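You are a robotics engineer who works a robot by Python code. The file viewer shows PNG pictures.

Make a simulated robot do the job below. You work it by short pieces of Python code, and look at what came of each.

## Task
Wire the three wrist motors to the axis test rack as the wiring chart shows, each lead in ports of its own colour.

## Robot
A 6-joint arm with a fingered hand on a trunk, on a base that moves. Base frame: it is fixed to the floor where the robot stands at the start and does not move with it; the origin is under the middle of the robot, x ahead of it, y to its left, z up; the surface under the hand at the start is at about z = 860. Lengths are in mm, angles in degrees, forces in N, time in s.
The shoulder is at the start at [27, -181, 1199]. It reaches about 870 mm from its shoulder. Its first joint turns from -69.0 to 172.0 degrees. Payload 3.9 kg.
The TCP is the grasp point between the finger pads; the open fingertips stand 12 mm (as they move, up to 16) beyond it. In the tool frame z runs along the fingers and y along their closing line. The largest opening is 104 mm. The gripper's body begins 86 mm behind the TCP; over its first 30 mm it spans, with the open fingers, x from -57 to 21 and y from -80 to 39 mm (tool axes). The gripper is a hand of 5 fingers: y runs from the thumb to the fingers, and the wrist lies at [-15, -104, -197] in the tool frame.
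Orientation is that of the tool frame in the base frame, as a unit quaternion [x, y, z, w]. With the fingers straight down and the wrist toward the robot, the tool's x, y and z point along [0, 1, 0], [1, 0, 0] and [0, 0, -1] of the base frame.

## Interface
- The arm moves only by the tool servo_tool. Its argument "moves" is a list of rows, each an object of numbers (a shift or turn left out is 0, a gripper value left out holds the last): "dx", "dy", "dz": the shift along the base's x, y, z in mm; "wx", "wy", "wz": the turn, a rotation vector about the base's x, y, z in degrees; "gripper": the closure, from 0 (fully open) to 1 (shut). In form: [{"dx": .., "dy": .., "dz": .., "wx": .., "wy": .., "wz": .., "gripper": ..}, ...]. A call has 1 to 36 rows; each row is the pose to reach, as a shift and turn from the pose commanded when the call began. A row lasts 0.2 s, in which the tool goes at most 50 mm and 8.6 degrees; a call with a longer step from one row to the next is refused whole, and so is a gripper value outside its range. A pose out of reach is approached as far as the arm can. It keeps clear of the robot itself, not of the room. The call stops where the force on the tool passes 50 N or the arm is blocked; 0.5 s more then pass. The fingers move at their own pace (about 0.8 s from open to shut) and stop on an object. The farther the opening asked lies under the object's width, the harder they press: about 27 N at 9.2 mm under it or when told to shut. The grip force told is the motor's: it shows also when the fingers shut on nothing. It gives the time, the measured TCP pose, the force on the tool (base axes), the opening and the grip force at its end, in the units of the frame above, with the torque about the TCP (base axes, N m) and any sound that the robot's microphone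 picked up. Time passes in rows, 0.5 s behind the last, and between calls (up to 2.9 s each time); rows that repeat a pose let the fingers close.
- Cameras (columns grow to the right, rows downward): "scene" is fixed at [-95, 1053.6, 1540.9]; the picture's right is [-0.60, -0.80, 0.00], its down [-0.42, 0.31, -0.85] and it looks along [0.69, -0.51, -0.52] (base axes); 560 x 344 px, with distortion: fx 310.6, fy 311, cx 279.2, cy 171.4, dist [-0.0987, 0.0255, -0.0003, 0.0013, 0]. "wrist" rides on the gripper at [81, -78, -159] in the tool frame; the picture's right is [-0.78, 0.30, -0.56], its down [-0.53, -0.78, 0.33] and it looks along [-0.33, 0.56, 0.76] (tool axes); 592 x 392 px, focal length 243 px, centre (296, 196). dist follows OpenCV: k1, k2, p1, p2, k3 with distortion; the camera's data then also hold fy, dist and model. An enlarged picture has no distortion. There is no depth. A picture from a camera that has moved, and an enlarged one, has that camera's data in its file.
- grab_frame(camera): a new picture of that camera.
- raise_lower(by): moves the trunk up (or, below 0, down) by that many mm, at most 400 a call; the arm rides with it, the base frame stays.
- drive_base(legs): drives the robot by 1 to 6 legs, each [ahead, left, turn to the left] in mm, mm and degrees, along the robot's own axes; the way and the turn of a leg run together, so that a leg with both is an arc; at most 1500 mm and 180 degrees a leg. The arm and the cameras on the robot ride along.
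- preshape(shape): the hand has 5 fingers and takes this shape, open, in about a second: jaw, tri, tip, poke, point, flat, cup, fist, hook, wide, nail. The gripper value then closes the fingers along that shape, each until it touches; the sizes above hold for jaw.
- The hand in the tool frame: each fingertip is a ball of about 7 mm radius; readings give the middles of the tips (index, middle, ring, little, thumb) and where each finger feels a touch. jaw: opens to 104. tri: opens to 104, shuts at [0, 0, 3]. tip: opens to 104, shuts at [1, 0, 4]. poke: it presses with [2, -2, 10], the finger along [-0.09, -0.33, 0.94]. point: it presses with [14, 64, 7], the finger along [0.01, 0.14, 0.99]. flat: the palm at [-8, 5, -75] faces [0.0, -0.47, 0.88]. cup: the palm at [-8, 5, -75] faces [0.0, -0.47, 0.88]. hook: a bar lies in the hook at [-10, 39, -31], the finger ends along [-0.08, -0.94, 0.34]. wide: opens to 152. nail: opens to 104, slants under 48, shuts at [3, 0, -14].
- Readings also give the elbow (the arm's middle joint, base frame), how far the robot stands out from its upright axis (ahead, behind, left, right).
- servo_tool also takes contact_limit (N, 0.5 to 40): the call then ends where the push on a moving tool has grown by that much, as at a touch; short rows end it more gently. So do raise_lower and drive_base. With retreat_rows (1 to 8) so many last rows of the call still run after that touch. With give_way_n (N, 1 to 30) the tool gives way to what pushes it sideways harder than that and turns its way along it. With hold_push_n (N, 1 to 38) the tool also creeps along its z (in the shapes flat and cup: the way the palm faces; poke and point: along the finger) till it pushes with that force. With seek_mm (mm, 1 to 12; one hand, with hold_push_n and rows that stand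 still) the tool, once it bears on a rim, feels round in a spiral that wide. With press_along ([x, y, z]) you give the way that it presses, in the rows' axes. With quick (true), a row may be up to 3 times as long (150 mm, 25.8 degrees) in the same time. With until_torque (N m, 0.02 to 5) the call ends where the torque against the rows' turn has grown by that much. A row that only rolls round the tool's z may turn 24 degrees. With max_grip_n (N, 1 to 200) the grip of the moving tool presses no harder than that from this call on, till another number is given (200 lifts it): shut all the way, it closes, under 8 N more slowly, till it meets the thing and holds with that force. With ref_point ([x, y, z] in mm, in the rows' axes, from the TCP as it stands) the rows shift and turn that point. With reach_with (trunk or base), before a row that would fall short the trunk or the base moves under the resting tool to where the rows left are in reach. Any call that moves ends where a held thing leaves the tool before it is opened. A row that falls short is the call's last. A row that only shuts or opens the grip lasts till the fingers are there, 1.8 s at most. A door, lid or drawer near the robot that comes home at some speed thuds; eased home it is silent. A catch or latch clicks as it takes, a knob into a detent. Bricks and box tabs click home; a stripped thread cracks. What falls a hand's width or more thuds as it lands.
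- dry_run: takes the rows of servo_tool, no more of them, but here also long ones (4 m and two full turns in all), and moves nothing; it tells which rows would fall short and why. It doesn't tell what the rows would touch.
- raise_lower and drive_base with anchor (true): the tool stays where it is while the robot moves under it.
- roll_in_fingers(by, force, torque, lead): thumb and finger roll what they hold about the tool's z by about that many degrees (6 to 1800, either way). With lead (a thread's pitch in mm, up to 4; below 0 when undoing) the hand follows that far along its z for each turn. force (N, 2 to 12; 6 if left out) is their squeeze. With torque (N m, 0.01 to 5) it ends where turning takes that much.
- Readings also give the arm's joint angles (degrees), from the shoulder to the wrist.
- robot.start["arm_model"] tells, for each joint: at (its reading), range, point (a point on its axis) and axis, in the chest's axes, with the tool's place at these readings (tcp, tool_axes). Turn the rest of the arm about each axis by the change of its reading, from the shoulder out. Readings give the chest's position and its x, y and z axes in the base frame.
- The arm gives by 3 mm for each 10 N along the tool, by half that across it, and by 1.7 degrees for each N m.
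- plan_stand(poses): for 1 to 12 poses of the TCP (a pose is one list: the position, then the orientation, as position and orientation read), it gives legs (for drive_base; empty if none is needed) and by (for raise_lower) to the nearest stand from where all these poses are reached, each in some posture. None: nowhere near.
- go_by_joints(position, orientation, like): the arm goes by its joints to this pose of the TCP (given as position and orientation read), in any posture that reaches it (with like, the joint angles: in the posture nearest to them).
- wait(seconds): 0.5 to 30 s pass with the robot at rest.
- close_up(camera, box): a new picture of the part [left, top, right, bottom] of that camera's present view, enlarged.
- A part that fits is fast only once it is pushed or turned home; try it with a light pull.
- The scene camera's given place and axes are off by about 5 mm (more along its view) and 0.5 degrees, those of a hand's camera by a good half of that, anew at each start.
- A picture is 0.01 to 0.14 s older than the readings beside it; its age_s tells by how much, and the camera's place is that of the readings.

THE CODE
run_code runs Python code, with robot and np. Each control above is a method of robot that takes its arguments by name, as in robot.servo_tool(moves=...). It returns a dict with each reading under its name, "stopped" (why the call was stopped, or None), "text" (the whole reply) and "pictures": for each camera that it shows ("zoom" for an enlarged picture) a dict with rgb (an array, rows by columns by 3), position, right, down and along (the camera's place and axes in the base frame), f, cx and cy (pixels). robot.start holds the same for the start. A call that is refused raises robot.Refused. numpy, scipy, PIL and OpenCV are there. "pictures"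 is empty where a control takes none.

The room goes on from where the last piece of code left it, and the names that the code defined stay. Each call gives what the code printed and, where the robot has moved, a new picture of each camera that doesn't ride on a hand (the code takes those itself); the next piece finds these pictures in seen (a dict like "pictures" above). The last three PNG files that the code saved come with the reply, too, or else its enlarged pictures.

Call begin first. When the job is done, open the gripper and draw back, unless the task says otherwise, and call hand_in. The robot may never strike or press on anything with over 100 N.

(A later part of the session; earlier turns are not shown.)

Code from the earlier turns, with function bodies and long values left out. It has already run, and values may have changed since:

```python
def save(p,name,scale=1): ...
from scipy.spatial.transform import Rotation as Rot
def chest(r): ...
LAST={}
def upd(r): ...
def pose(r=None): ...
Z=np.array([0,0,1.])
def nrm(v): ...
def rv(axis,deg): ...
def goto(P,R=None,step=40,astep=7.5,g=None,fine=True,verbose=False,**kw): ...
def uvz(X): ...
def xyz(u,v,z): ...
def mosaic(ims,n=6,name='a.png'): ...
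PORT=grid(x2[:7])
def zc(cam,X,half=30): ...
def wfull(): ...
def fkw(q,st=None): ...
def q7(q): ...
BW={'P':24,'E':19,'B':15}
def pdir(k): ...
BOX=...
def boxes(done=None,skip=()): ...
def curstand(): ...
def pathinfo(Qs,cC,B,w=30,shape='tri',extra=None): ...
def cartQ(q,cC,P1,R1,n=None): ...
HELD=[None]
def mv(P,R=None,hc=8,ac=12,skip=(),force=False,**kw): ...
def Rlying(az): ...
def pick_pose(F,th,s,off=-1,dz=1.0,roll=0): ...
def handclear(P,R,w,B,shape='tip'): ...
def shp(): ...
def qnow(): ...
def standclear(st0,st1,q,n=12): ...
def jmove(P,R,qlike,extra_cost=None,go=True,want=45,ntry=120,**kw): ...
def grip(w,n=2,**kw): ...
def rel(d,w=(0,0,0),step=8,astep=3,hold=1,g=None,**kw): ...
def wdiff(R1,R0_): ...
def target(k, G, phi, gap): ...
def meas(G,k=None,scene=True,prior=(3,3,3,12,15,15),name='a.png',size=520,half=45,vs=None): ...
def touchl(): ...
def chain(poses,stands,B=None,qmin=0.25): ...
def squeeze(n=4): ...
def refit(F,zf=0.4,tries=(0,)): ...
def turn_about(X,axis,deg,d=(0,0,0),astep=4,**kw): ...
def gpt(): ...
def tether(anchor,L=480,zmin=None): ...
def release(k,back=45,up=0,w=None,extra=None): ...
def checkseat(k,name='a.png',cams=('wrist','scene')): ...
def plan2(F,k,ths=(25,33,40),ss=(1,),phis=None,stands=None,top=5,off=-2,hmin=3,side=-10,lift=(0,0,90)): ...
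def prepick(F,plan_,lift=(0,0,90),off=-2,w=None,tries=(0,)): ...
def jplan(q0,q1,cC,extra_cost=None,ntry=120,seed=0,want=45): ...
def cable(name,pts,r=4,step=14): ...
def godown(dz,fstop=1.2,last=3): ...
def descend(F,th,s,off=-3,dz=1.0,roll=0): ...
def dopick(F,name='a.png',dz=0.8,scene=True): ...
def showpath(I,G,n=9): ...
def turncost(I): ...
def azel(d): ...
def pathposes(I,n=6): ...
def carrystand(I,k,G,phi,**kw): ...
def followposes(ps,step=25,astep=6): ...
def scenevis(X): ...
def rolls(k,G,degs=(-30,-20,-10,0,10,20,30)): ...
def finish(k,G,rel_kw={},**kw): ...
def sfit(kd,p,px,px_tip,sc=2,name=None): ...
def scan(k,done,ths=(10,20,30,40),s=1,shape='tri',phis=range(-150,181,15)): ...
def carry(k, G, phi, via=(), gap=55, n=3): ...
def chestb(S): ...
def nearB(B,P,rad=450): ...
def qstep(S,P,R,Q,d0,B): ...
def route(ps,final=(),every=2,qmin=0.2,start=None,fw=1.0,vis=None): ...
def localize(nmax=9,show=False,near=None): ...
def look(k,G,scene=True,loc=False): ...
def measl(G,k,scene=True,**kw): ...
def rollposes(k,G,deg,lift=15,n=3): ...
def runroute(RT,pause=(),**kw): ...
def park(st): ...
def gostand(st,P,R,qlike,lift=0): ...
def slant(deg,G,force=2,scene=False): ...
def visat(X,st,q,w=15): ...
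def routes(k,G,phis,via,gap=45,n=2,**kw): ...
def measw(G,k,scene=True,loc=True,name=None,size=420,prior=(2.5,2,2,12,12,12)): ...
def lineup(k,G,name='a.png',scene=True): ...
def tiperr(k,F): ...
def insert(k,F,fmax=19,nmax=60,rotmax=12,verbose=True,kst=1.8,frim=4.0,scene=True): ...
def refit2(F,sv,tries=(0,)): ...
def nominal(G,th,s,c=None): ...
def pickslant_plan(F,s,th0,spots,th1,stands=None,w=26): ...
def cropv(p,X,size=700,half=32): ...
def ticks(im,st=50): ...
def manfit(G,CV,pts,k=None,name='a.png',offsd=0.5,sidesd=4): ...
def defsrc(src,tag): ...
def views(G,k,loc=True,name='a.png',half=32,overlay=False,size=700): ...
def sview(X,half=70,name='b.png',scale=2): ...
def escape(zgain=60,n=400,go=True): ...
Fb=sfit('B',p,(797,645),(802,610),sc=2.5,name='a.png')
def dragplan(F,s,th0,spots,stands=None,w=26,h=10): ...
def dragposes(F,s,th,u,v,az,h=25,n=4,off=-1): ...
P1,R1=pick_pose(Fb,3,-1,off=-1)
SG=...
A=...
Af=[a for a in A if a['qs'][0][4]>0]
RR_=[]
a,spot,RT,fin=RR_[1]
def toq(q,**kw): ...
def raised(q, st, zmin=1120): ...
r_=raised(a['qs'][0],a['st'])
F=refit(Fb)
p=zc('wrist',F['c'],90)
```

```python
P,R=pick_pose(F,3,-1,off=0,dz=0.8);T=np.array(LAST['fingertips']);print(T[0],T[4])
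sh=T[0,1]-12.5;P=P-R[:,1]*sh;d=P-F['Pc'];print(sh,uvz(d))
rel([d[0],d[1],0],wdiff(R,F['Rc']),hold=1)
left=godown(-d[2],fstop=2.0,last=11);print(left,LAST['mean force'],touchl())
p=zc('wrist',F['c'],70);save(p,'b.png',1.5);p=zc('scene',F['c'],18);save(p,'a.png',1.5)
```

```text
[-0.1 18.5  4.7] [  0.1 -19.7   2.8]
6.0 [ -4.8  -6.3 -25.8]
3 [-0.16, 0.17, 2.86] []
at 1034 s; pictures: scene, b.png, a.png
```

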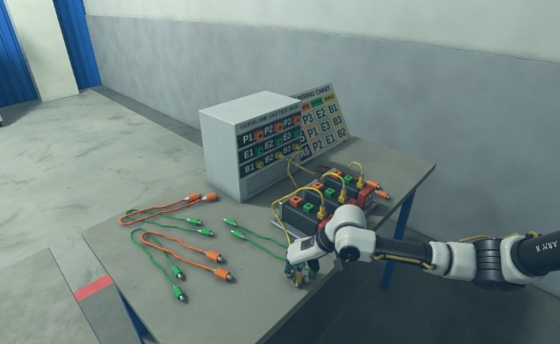

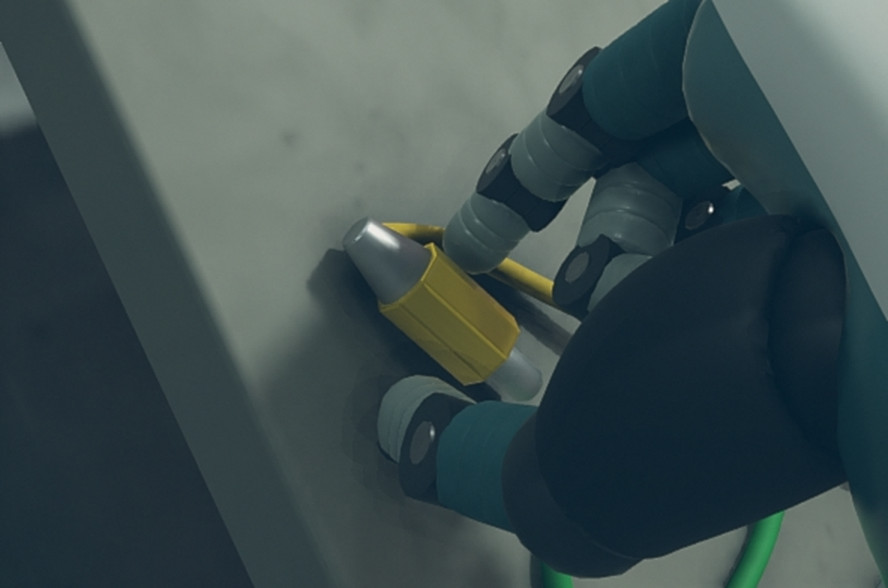

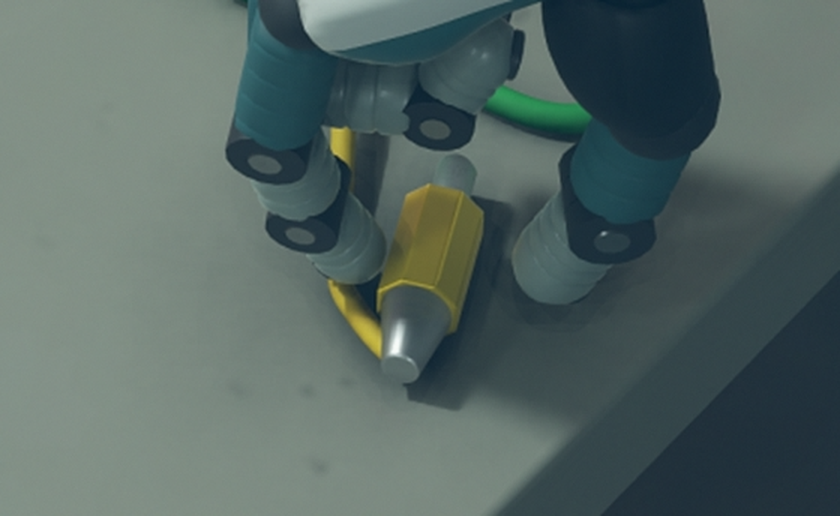

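```python
P,R=pose();rel(Z*2.5,hold=1);rel(-R[:,1]*5,step=2,hold=1);left=godown(5.5,fstop=2.0,last=5.5);print(left,LAST['mean force'],pose()[0][2])
F['R']=Rlying(-75);F['c']=F['c']-R[:,1]*6
F=refit(F);mosaic(F['ims']);p=zc('scene',F['c'],18);save(p,'b.png',1.5)
print(F['Rc'].T@(F['c']-F['Pc']))
```

```text
5.5 [-0.16, 0.17, 2.86] 876.4
refit [435.1 595.5 867.9] (-58.6, -1.1) d [ 1.9  0.1  0.   5.3  1.8 16.4] cost 10
[0.2 3.8 9. ]
at 1036 s; pictures: scene, a.png, b.png
```

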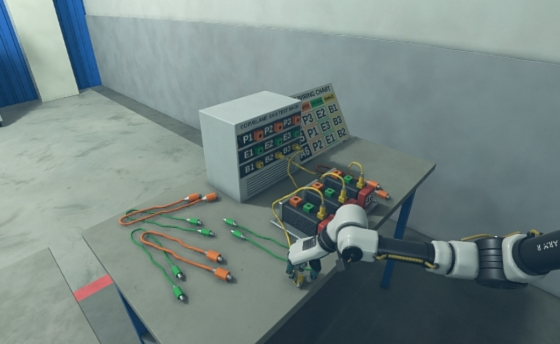

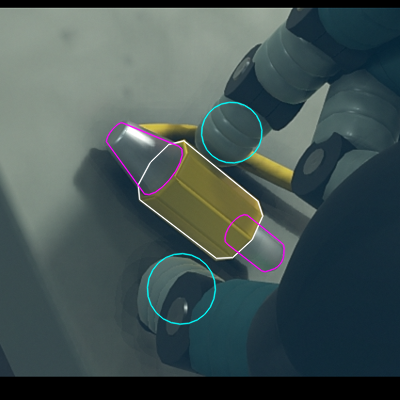

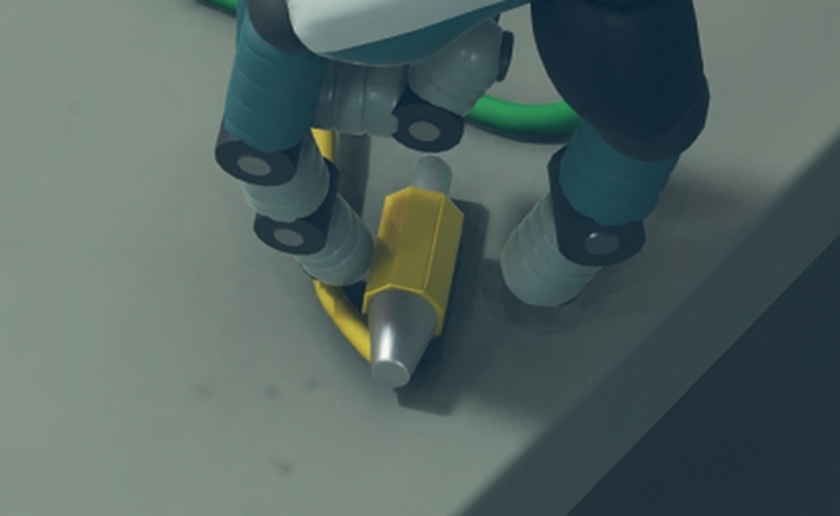

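```python
def upd(r):
    LAST.update({k:v for k,v in r.items() if k not in('pictures',)})
    if 'force' in r and 'mean force' not in r: LAST['mean force']=r['force']
    return r
P,R=pose();T=np.array(LAST['fingertips']);Xi=P+R@T[0];Xt=P+R@T[4];print('tips z',Xi[2],Xt[2])
ax=nrm(np.cross(R[:,1],Z));sg=1 if (rv(ax,5)@(Xt-Xi))[2]<(Xt-Xi)[2] else -1
turn_about(Xi,ax,sg*8,astep=3);upd(robot.wait(seconds=0.5))
left=godown(4,fstop=1.5,last=4);P,R=pose();print(left,LAST['mean force'],'tips z',(P+R@T[0])[2],(P+R@T[4])[2])
F=refit(F);print(F['Rc'].T@(F['c']-F['Pc']));p=zc('scene',F['c'],18);save(p,'b.png',1.5);mosaic(F['ims'])
```

```text
tips z 872.2412980200237 873.4811214534753
3 [-0.86, -0.23, 3.57] tips z 873.5129420147144 869.4490581293882
refit [434.9 595.2 867.8] (-60.1, -1.2) d [ 0.1 -0.3 -0.2  5.5  1.1 -1.5] cost 9
[0.6 2.8 7.1]
at 1039 s; pictures: scene, b.png, a.png
```

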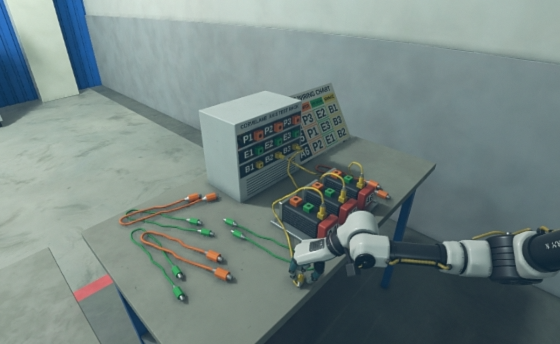

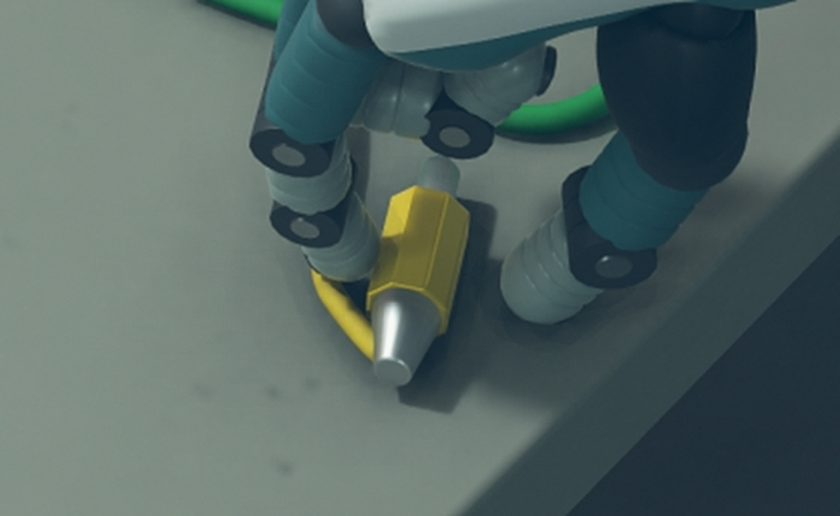

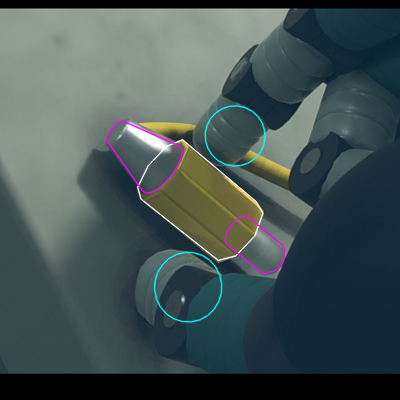

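```python
upd(robot.servo_tool(moves=[{'gripper':1}]*4,max_grip_n=10));upd(robot.wait(seconds=1));print(LAST['grip_width'],LAST['grasp_force'],LAST['mean force'],LAST['fingertips'][0],LAST['fingertips'][4],touchl())
T=np.array(LAST['fingertips']);print('sep',np.linalg.norm(T[0]-T[4]))
F['ct']=F['Rc'].T@(F['c']-F['Pc']);F['Rt']=F['Rc'].T@F['R'];G=nominal(F,3,-1,c=np.array([0.5,1,6]))
rel([0,0,8],hold=2,step=4);print(LAST['fingertips'][0],LAST['fingertips'][4])
G=meas(G,None,name='a.png',size=600,scene=True)
```

```text
9.3 10.0 [0.67, -0.12, 2.37] [2.1, 11.2, 5.4] [-0.5, -13.6, 3.0] ['touch: [[2.8, 6.8, 4.9], -, -, -, [-0.3, -9.8, 4.1]]']
sep 25.051147678300087
[2.8, 9.7, 3.6] [-0.8, -12.9, 2.9]
in hand c [ 0.7 -2.1 10.8] theta 3.2 side 5.2 | sd [0.7 0.6 1.2 1.8 0.7 0.5] cost 65
at 1043 s; pictures: scene, a.png
```

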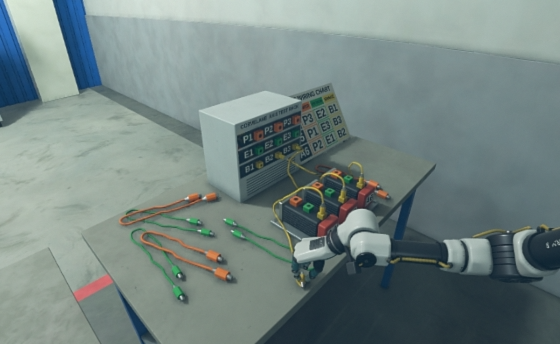

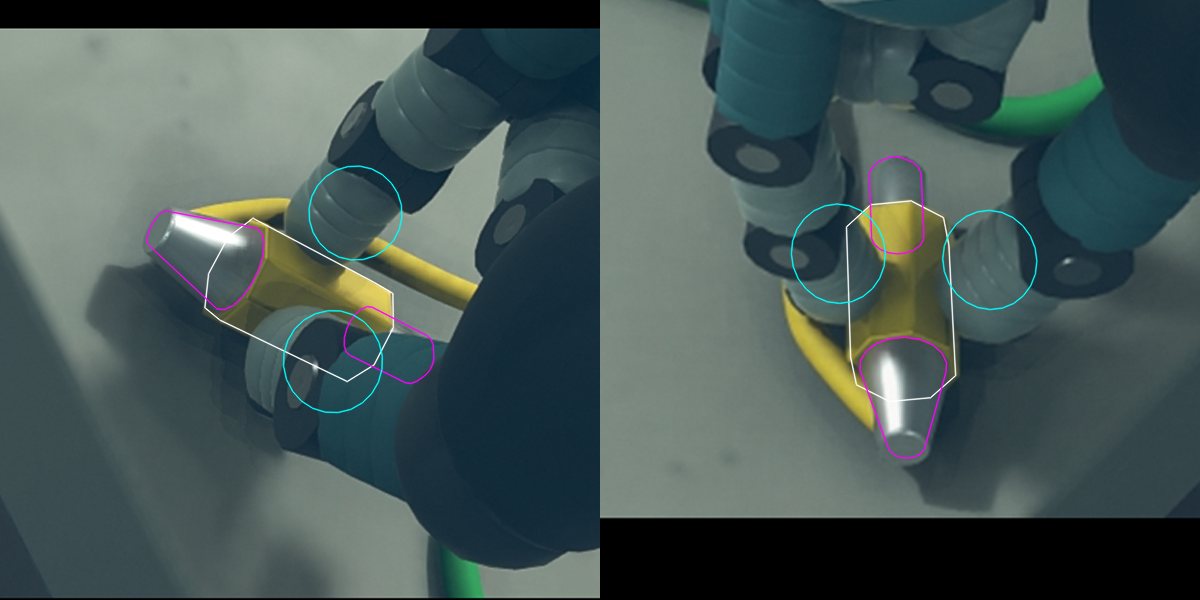

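```python
P,R=pose();c=P+R@G['ct'];d=R@G['Rt'][:,0];J=c-d*20;c1=J+rv(Z,-55)@(c-J);az1=azel(d)[0]-55
print(uvz(c),azel(d),uvz(c1),az1)
c1=c1+xyz(15,12,0)
P2,R2=pick_pose(dict(kd='B',c=c1,R=Rlying(az1)),3,-1,off=0,dz=0.8)
cC=chest(LAST);Q=cartQ(qnow(),cC,P2+Z*10,R2);print(Q is not None and (Q[-1].round(),pathinfo(Q,cC,boxes())['self'].min()))
goto(P2+Z*11,R2,step=8,astep=4);upd(robot.wait(seconds=0.5));print(LAST['fingertips'][0],LAST['fingertips'][4])
left=godown(9,fstop=1.0,last=7);print(left,LAST['mean force'],pose()[0][2])
G=meas(G,None,name='a.png',size=600,scene=True)
```

```text
[431.3 592.4 871.2] (-48.7, 0.4) [413.4 588.  871.2] -103.7
(array([  6.,  17.,  93., -11., -75.,  45.]), np.float64(-7.049080628568561))
[2.8, 9.7, 3.6] [-0.8, -12.9, 2.9]
5 [-0.02, -0.16, 2.69] 879.6
in hand c [ 1.5 -2.9  9. ] theta 5.0 side 5.9 | sd [0.9 1.  1.1 1.6 0.9 0.9] cost 27
at 1050 s; pictures: scene, a.png
```

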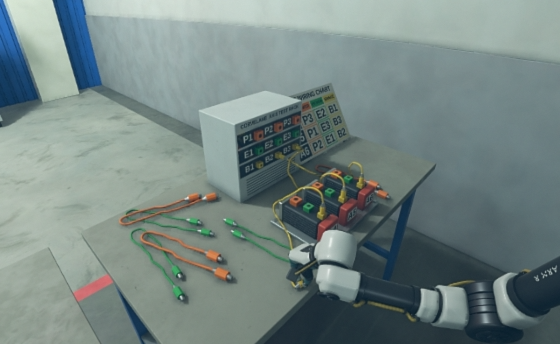

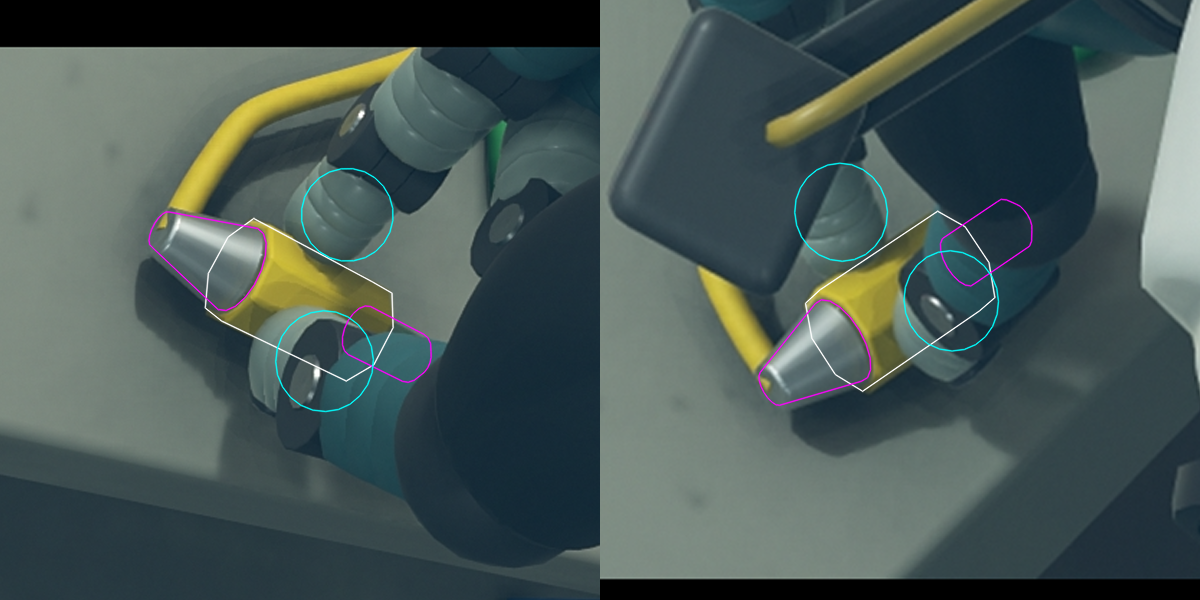

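```python
upd(robot.servo_tool(moves=[{'gripper':1}]*4,max_grip_n=1));upd(robot.wait(seconds=1));print(LAST['grasp_force'],LAST['mean force'],LAST['fingertips'][0],LAST['fingertips'][4])
for i in range(8):
    rel([0,0,-1],hold=3);print(round(pose()[0][2],1),LAST['mean force'][2],LAST['grip_width'],end=' | ')
    if LAST['mean force'][2]>5 or pose()[0][2]<872.6: break
print()
upd(robot.servo_tool(moves=[{'gripper':1}]*4,max_grip_n=18));upd(robot.wait(seconds=1));print(LAST['grasp_force'],LAST['mean force'],LAST['fingertips'][0],LAST['fingertips'][4])
G=meas(nominal(G,3,-1,c=np.array([1,-1,5.])),None,name='a.png',size=600,scene=True)
```

```text
1.0 [0.32, 0.27, 2.92] [0.7, 10.0, 3.5] [-1.0, -13.8, 3.1]
878.2 4.26 7.6 | 878.0 4.99 7.6 | 876.4 5.66 7.6 | 
5.0 [-0.26, 0.32, 5.42] [1.3, 9.1, 3.0] [-1.0, -13.8, 3.1]
in hand c [ 1.5 -3.5  7.6] theta 4.8 side 4.3 | sd [0.8 0.7 1.3 2.4 1.  0.6] cost 18
at 1057 s; pictures: scene, a.png
```

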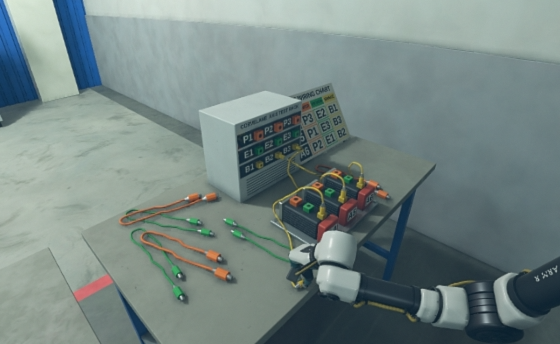

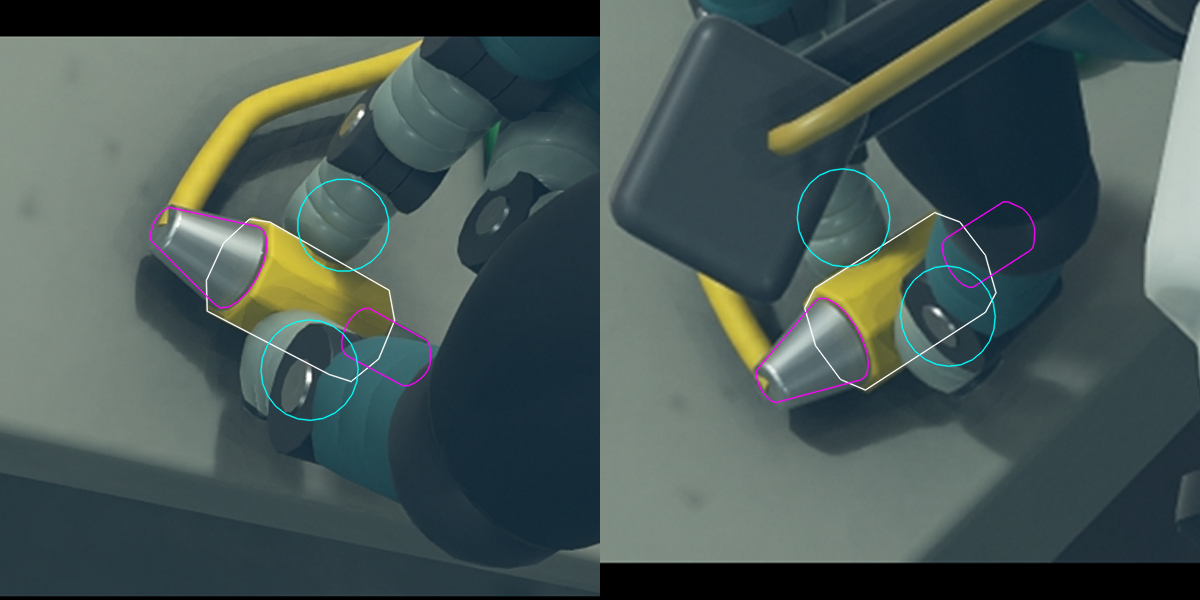

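```python
rel([0,0,1.5],hold=1);grip(17,2,max_grip_n=200);print(LAST['fingertips'][0],LAST['fingertips'][4],LAST['mean force'])
P,R=pose();rel(-R[:,1]*1.5,hold=2)
left=godown(pose()[0][2]-871.5,fstop=1.2,last=4);print(left,LAST['mean force'],pose()[0][2])
F=refit(dict(G,z0=860));print(F['Rc'].T@(F['c']-F['Pc']));mosaic(F['ims'])
```

```text
[0.9, 15.4, 4.1] [0.0, -15.2, 2.8] [-0.26, 0.31, 0.61]
0 [-0.02, 0.0, 2.83] 871.9
refit [427.5 600.8 867.7] (-98.8, -2.2) d [ 1.8  2.1 -1.4  3.8  2.2  0.6] cost 19
[ 1.1 -0.3  3. ]
at 1065 s; pictures: scene, a.png
```

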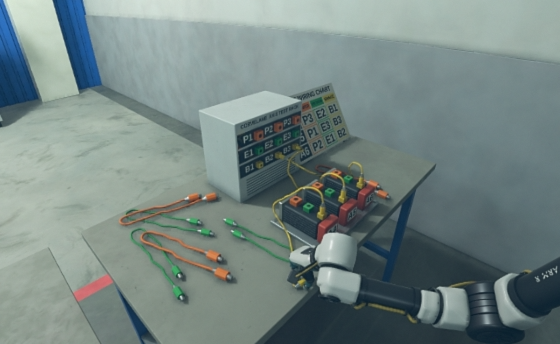

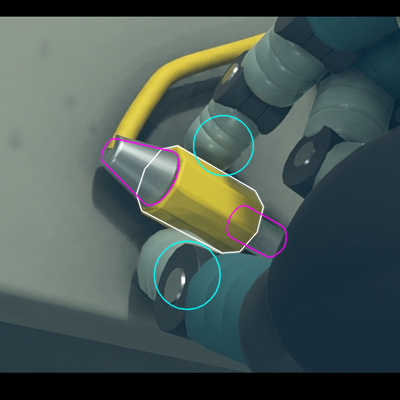

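```python
squeeze();T=np.array(LAST['fingertips']);sep=np.linalg.norm(T[0]-T[4]);print(sep);assert sep>21.5
rel([0,0,12],hold=2,step=6)
G=meas(nominal(G,3,-1,c=np.array([1,0,4.])),None,name='a.png',size=500,scene=True)
P,R=pose();Fq=dict(kd='B',c=xyz(440,615,867.8),R=Rlying(-70));Pq,Rq=pick_pose(Fq,3,-1,off=-1)
ps,fin=dragposes(Fq,-1,3,515,770,66,h=85,n=4);ps[-1]=(fin[0]+Z*25,fin[1]);ps[-2]=(ps[-2][0]-Z*10,ps[-2][1])
Q=cartQ(qnow(),chest(LAST),*ps[0]);I=pathinfo(Q,chest(LAST),boxes());print(I['self'].round(),Q[-1].round())
RT=route(ps[1:],[fin,(fin[0]+Z*70,fin[1])],every=1,start=(np.array(curstand()),Q[-1],ps[0]))
```

```text
grip w 8.6 gf 26.5 F [0.1, 1.1, 3.2] [1.0, 10.2, 4.2] [2.0, -12.5, 3.7] ['touch: [[0.9, 7.0, 5.1], -, -, -, [2.0, -8.9, 2.2]]']
22.727516362330487
in hand c [ 1.4 -1.5  4.7] theta 5.8 side -6.0 | sd [0.7 0.7 1.2 2.8 1.  0.7] cost 35
[-8.  3. 15. 28. 41. 55. 70.] [  6.  31. 106.  19. -75.  17.]
route dies at 3
at 1069 s; pictures: scene, a.png
```

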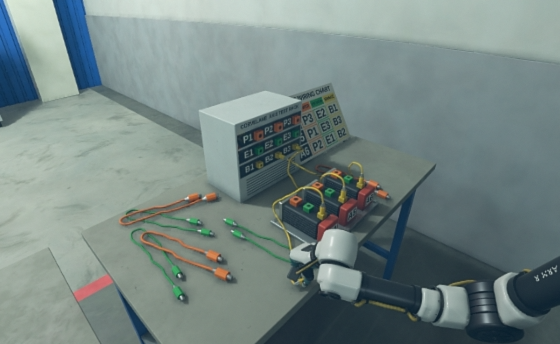

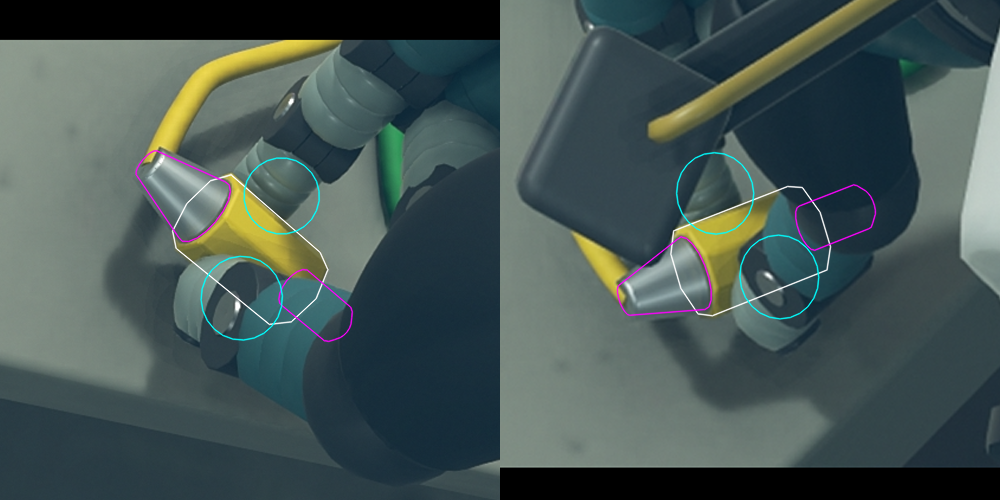

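```python
best=None
for az,n in ((66,6),(60,6)):
    ps,fin=dragposes(Fq,-1,3,515,770,az,h=85,n=n);ps[-1]=(fin[0]+Z*25,fin[1]);ps[-2]=(ps[-2][0]-Z*35,ps[-2][1])
    RT=route(ps[1:],[fin,(fin[0]+Z*70,fin[1])],every=1,start=(np.array(curstand()),Q[-1],ps[0]))
    if RT: best=(RT,ps,fin);break
```

```text
route 0.75 path 0.45 final 0.85 [(3, [-110.0, 725.0, 42.0, 1340.0]), (4, [20.0, 725.0, 42.0, 1340.0]), (5, [80.0, 800.0, 42.0, 1340.0]), (6, [80.0, 800.0, 42.0, 1270.0])] [ -1.  65. 121. 104. -94. -82.]
at 1069 s; pictures: none, as the robot has not moved
```

```python
RT,ps,fin=best
for k in [k for k in BOX if k.startswith('CA4B_') and int(k[5:])>8]: BOX.pop(k)
rel([0,0,40],hold=0);goto(*ps[0],step=12,astep=4)
followposes(RT['ps'][:3],step=18,astep=5);upd(robot.wait(seconds=1))
print(LAST['fingertips'][0],LAST['fingertips'][4],LAST['mean force'])
p=zc('wrist',gpt(),100);save(p,'b.png',1.5);p=zc('scene',gpt()-Z*30,50);save(p,'a.png',1.5)
```

```text
follow: hand 84 arm 157 self 63 sv 0.30 mg 26
[0.8, 10.6, 4.1] [-0.2, -11.3, 2.3] [0.01, -0.18, -0.1]
at 1078 s; pictures: scene, b.png, a.png
```

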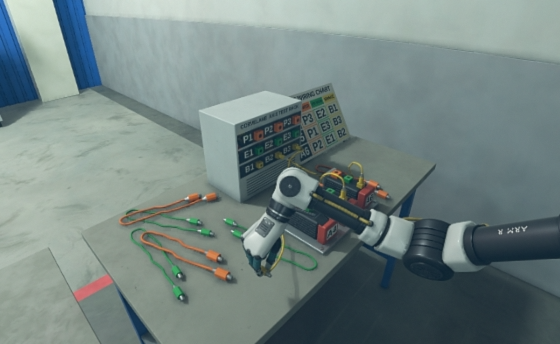

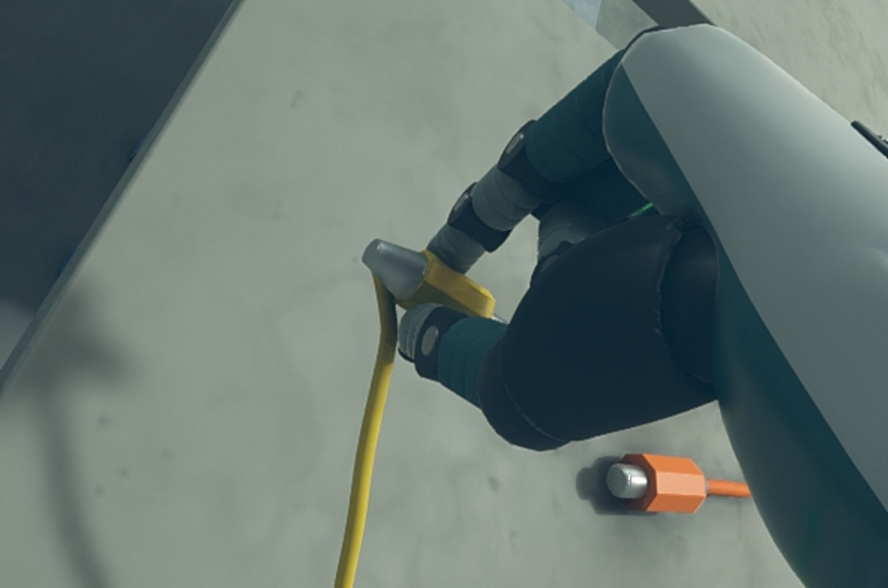

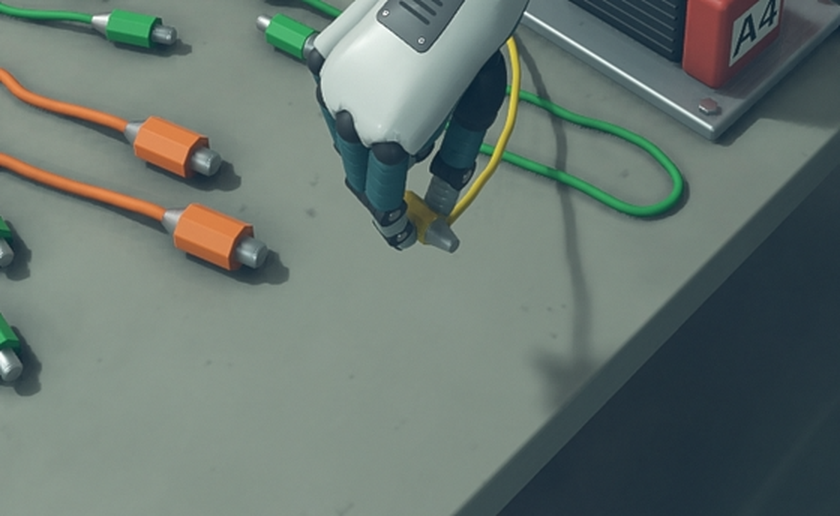

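```python
RT2=dict(RT,ps=RT['ps'][3:],sw=[(i-3,s) for i,s in RT['sw']]);runroute(RT2,step=18,astep=5)
goto(fin[0]+Z*8,fin[1]);upd(robot.wait(seconds=0.5));left=godown(10,fstop=1.0,last=6);print(left,LAST['mean force'],LAST['fingertips'][0],LAST['fingertips'][4])
p=zc('wrist',gpt(),100);save(p,'b.png',1.5)
```

```text
stand [-110.4  719.1   41.9 1341.5]
stop: None | pos [343.8, 760.6, 957.6] F [0.6, -0.1, -0.6] T [0.0, 0.0, -0.03] w 7.0 gf 27.4 q [-4.1, 60.7, 0.0, 104.5, 80.0, -61.3, -39.5]
follow: hand 84 arm 161 self 145 sv 0.20 mg 26
stand [  22.9  722.9   42.  1340.6]
stop: None | pos [352.8, 792.5, 957.9] F [0.1, -0.8, 0.1] T [-0.02, -0.02, -0.01] w 7.0 gf 27.2 q [-15.8, 66.7, 0.0, 121.2, 86.9, -59.2, -48.8]
follow: hand 49 arm 110 self 113 sv 0.14 mg 19
stand [  76.2  804.6   42.  1341.5]
stop: None | pos [363.1, 820.1, 924.2] F [-0.4, 0.2, 0.8] T [-0.02, 0.0, 0.0] w 7.0 gf 26.6 q [-24.2, 72.9, 0.0, 119.2, 99.1, -61.1, -77.2]
follow: hand 24 arm 105 self 119 sv 0.12 mg 11
stand [  76.2  804.5   42.  1341.5]
stop: None | pos [368.9, 848.3, 898.3] F [-0.1, -0.4, -0.3] T [-0.01, 0.04, 0.0] w 7.0 gf 27.0 q [-1.8, 56.2, 0.0, 117.1, 95.1, -98.1, -85.5]
3 [0.01, -0.09, 1.85] [0.8, 10.6, 4.1] [-0.2, -11.3, 2.3]
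at 1099 s; pictures: scene, b.png
```

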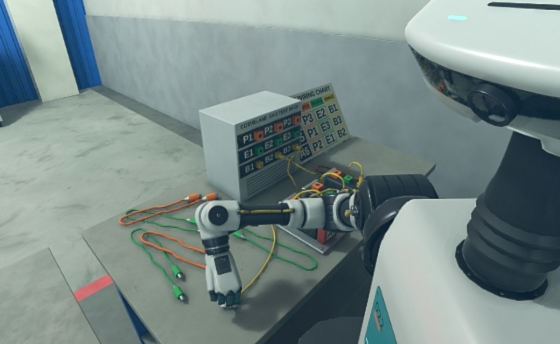

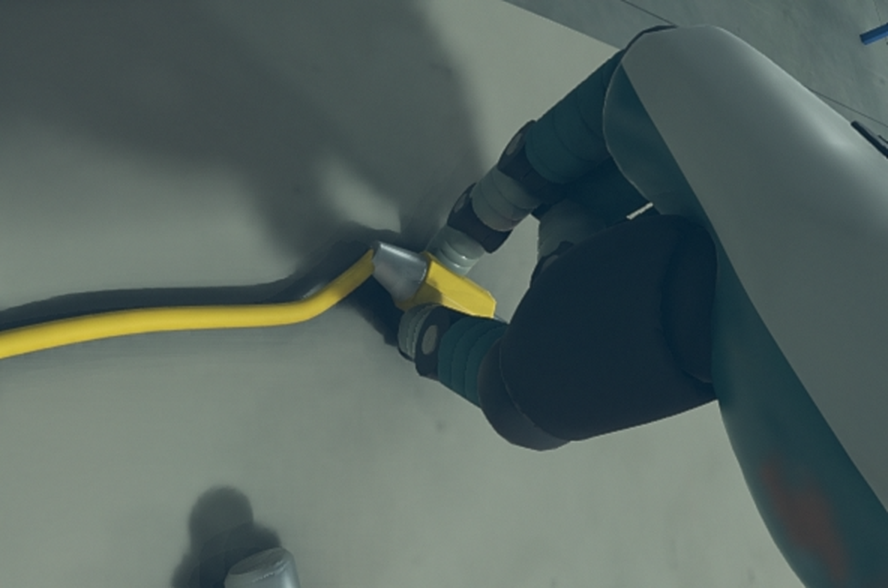

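```python
grip(28,3,max_grip_n=200);HELD[0]=None;upd(robot.wait(seconds=1));rel([0,0,25],hold=2)
F=refit(dict(kd='B',c=xyz(515,770,867.8),R=Rlying(62)),tries=(0,-25,25));mosaic(F['ims']);p=wfull();save(p,'b.png',2)
```

```text
refit [511.3 754.  868. ] (87.8, -2.0) d [-16.2   2.8   0.2  -6.9   1.9   0.9] cost 16
at 1104 s; pictures: scene, a.png, b.png
```

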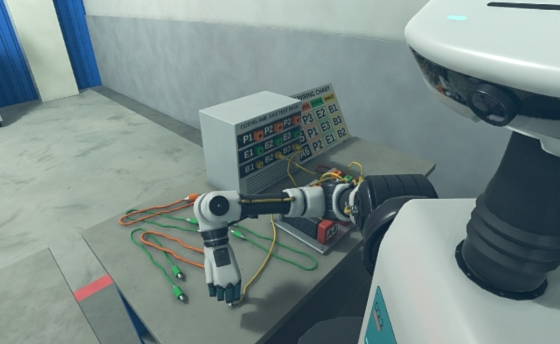

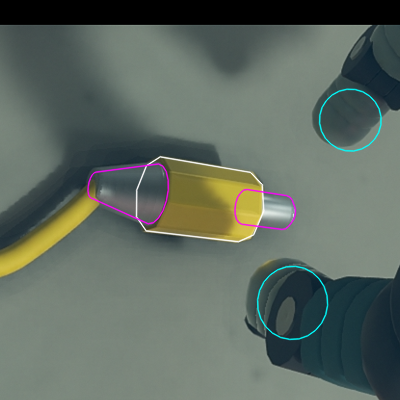

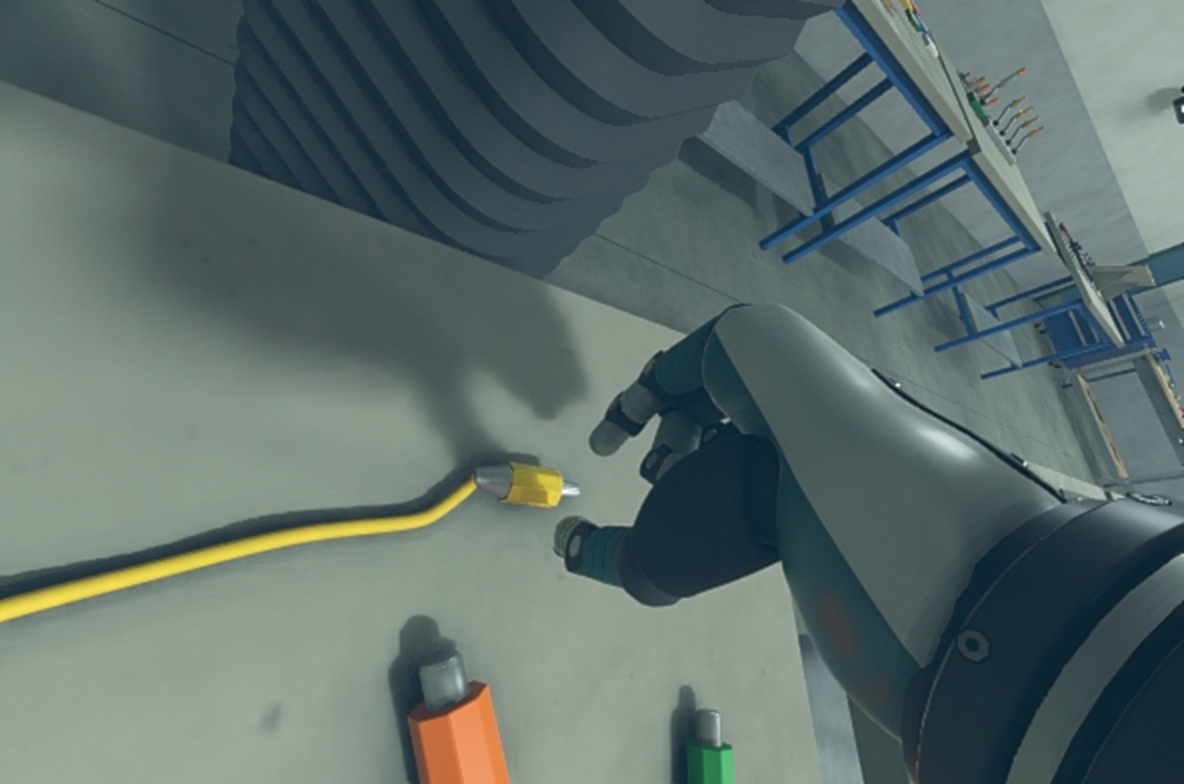

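```python
Fy=F
ST9=[(u,v,h,z) for u in (-40,20,80,120) for v in (500,575,650,725,800) for h in (0,15,30,42) for z in (1270,1340) if not(u>100 and h>35)]
def pickstands(F,th,s,stands=ST9,off=-2,lift=90,top=4,shape='tip'):
    P,R=pick_pose(F,th,s,off=off);hc=handclear(P,R,BW[F['kd']]+14,boxes(skip=('table',)),shape);A=chain([(P+Z*lift,R),(P,R),(P+Z*lift,R)],stands)
    A.sort(key=lambda a:-min(a['qual'],1.0)+np.linalg.norm((np.array(a['st'])-curstand())*[1,1,4,1])/3000)
    print('th',th,'s',s,hc,len(A))
    for a in A[:top]: print('   ',a['st'],round(a['qual'],2),a['qs'][1].round().tolist())
    return A,P,R
A,P1,R1=pickstands(Fy,38,1,top=6)
def fakeG(kd,th,s): return nominal(dict(kd=kd),th,s)
def testroute(F,th,s,a,k,phis,via,off=-2,lift=90,n=2,shape='tip'):
    P,R=pick_pose(F,th,s,off=off);P=P+Z*lift;G=fakeG(F['kd'],th,s);out={}
    for phi in phis:
        hc=handclear(*target(k,G,phi,-13),BW[F['kd']]+2,boxes(skip=(k,)),shape)
        if hc[0]<3: print('phi',phi,hc);continue
        P1,R1=target(k,G,phi,45);pts=[P]+[xyz(*v) for v in via]+[P1];L=np.r_[0,np.cumsum([np.linalg.norm(b-a_) for a_,b in zip(pts,pts[1:])])];w=Rot.from_matrix(R1@R.T).as_rotvec();ps=[]
        for i in range(len(pts)-1):
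            for t_ in np.arange(1,n+1)/n:
                t=(L[i]+(L[i+1]-L[i])*t_)/L[-1];ps.append((pts[i]+(pts[i+1]-pts[i])*t_,Rot.from_rotvec(w*t).as_matrix()@R))
        print('phi',phi,hc,'turn %.0f'%np.degrees(np.linalg.norm(w)),end=' ');RT=route(ps,[target(k,G,phi,-16)],vis=1,start=(np.array(a['st'],float),a['qs'][-1],(P,R)))
        if RT: print('     seen',visat(PORT[k]-pdir(k)*15,RT['st'],RT['q']));out[phi]=RT
    return out
for a in A[:1]: testroute(Fy,38,1,a,'B1',(45,60),[(620,640,1010),(730,470,1020)])
```

```text
th 38 s 1 (21.9, 'Lo2b2', 4) 23
    (-40, 800, 30, 1340) 1.07 [-11.0, 26.0, 103.0, 28.0, -39.0, 50.0]
    (20, 800, 15, 1270) 0.98 [-3.0, 30.0, 104.0, -134.0, 49.0, -148.0]
    (-40, 725, 42, 1340) 0.99 [-18.0, 27.0, 105.0, 11.0, -36.0, 72.0]
    (-40, 800, 30, 1340) 0.94 [-10.0, 41.0, 86.0, -122.0, 27.0, -148.0]
    (-40, 800, 30, 1270) 0.93 [-12.0, 54.0, 99.0, -128.0, 32.0, -127.0]
    (-40, 725, 30, 1340) 0.92 [-3.0, 30.0, 88.0, -139.0, 35.0, -142.0]
phi 45 (18.5, 'rack', 0) turn 97 route 1.64 path 0.70 final 1.52 [(4, [20.0, 650.0, 30.0, 1340.0])] [ 25.  45.  66.  35. -69. 129.]
     seen True
phi 60 (14.5, 'plugB2', 7) turn 103 route 1.64 path 0.70 final 1.40 [(2, [20.0, 650.0, 30.0, 1340.0])] [ 24.  50.  62.  55. -63. 126.]
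     seen True
at 1104 s; pictures: none, as the robot has not moved
```

```python
a=A[0]
def safe_gostand(st,P,R,q):
    try: gostand(st,P,R,q)
    except RuntimeError as e:
        if 'park' not in str(e) and 'drive clearance' not in str(e): raise
        print(e);r_=raised(q,st);jmove(*r_);gostand(st,P,R,q)
def hover(F,a,th,s,off=-2,w=None,lift=90,tries=(0,),up=None):
    kd=F['kd'];P,R=pick_pose(F,th,s,off=off);grip(w or BW[kd]+14,max_grip_n=200)
    safe_gostand(a['st'],P+Z*lift,R,a['qs'][0]);mv(P+Z*(up or BW[kd]+7),R,hc=1,skip=('table',));upd(robot.wait(seconds=0.5))
    F2=refit(F,tries=tries);F2['plan']=(0,a,None,(s,th,0,0));F2['lift']=(0,0,lift);F2['offp']=off;return F2
rel([0,0,50],hold=0)
F=hover(Fy,a,38,1);mosaic(F['ims']);p=wfull();save(p,'b.png',2)
```

```text
stand [ -37.4  801.6   29.9 1335.8]
path n 31 bad 0 hand 75 arm 169 self 101 sv 0.17 uvz [381. 675. 946.] [ 511.  750. 1016.] q [-13.  38. 117.  27. -49.  65.]
refit [511.9 759.  867.8] (87.3, 0.5) d [ 5.  -0.4 -0.2  0.3 -0.5 -0.5] cost 8
at 1118 s; pictures: scene, a.png, b.png
```

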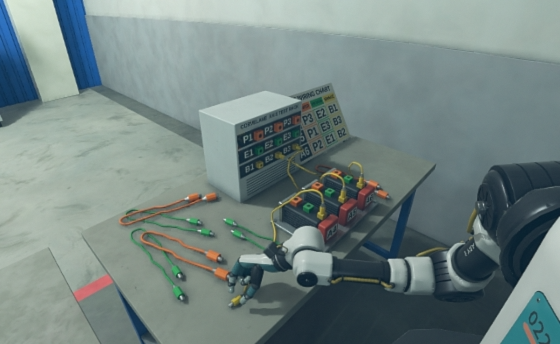

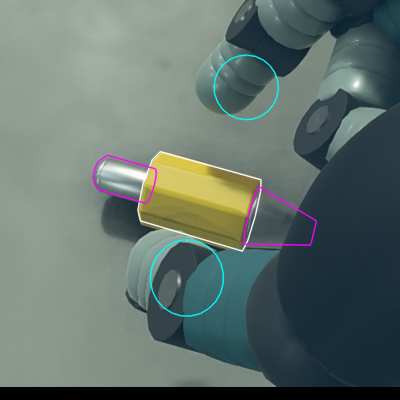

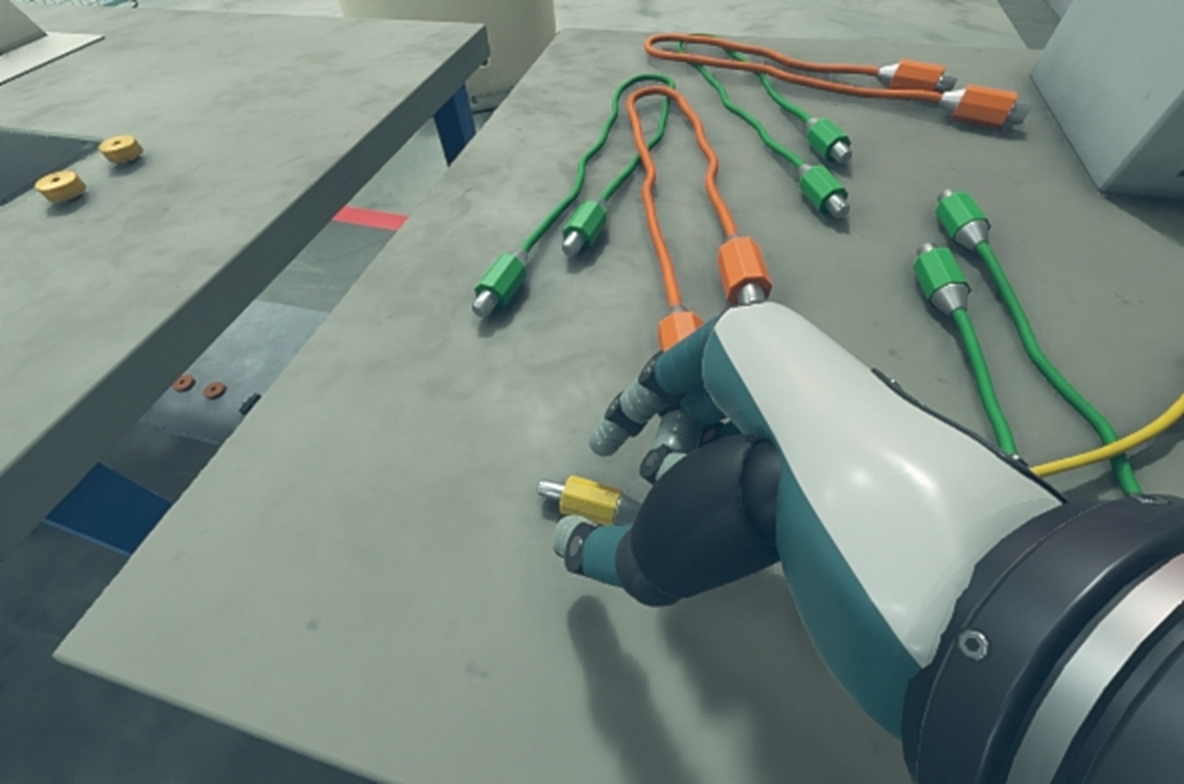

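```python
G=dopick(F)
RTs=routes('B1',G,(45,60),via=[(620,640,1010),(730,470,1020)])
```

```text
down: z 872.3 (aim 871.1) left 0.0 F [-0.  -0.6  2.1] 
  grip w 9.6 gf 11.8 F [-1.1, -0.2, 2.1] [1.7, 8.7, 4.6] [0.6, -16.5, 2.9] ['touch: [[2.0, 4.3, 3.9], -, -, -, [0.7, -11.4, 4.2]]']
in hand c [ 1.7 -2.7  6.9] theta 37.5 side -1.3 | sd [0.2 0.4 0.9 3.9 1.1 0.7] cost 16
  plug axis lies 1.7 beyond the tips, centre 3.5 ahead
stop: None | pos [371.8, 829.5, 961.8] F [-0.6, -0.1, -1.4] T [0.04, 0.0, -0.01] w 9.6 gf 12.2 q [-12.5, 36.8, 0.0, 117.6, 26.0, -49.6, 64.9]
carry phi 45 turn 97 hand (8.3, 'CA4B_6', 30)
route 1.64 path 0.70 final 1.54 [(4, [20.0, 650.0, 30.0, 1340.0])] [ 26.  45.  66.  35. -70. 130.]
   home (20.8, 'rack', 0) seen True
carry phi 60 turn 104 hand (3.4, 'CA4B_6', 30)
route 1.64 path 0.70 final 1.37 [(2, [20.0, 650.0, 30.0, 1340.0])] [ 25.  50.  61.  55. -65. 126.]
   home (13.1, 'CB2_0', 7) seen True
at 1128 s; pictures: scene, a.png
```

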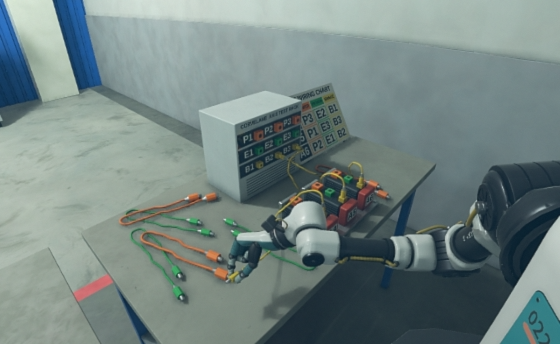

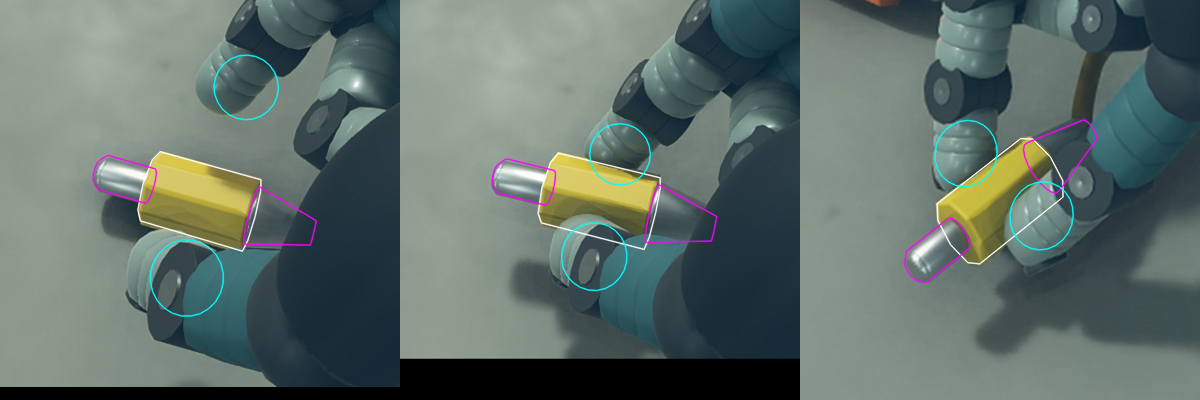

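```python
for k in [k for k in BOX if k.startswith('CA4B_') and int(k[5:])>1]: BOX.pop(k)
runroute(RTs[45]);upd(robot.wait(seconds=1.5));print(LAST['fingertips'][0],LAST['fingertips'][4],LAST['grasp_force'])
G=measw(G,'B1',True,loc=False,prior=(3,3,3,12,18,18),name='a.png',size=600)
p=sview(xyz(660,430,980),60,scale=2.2)
```

```text
follow: hand 49 arm 84 self 97 sv 0.18 mg 26
stand [  17.7  651.6   30.3 1336.2]
stop: None | pos [630.7, 592.5, 1021.4] F [-0.7, -0.2, 0.0] T [-0.01, 0.03, -0.01] w 10.3 gf 12.2 q [9.3, 47.3, 0.0, 97.2, 31.6, -73.0, 130.9]
follow: hand 29 arm 81 self 152 sv 0.24 mg 26
[0.8, 9.0, 4.5] [1.5, -14.5, 1.9] 12.0
in hand c [ 1.1 -2.2  8.1] theta 36.4 side -0.8 | sd [0.2 0.3 0.8 3.4 0.7 0.7] cost 31
  tip-port uvz [-44.7   1.8  -1.6] axis [100.  -1.   1.] tilt 1.0
    off [ 0.3 -0.   0.4]
at 1143 s; pictures: scene, a.png, b.png
```

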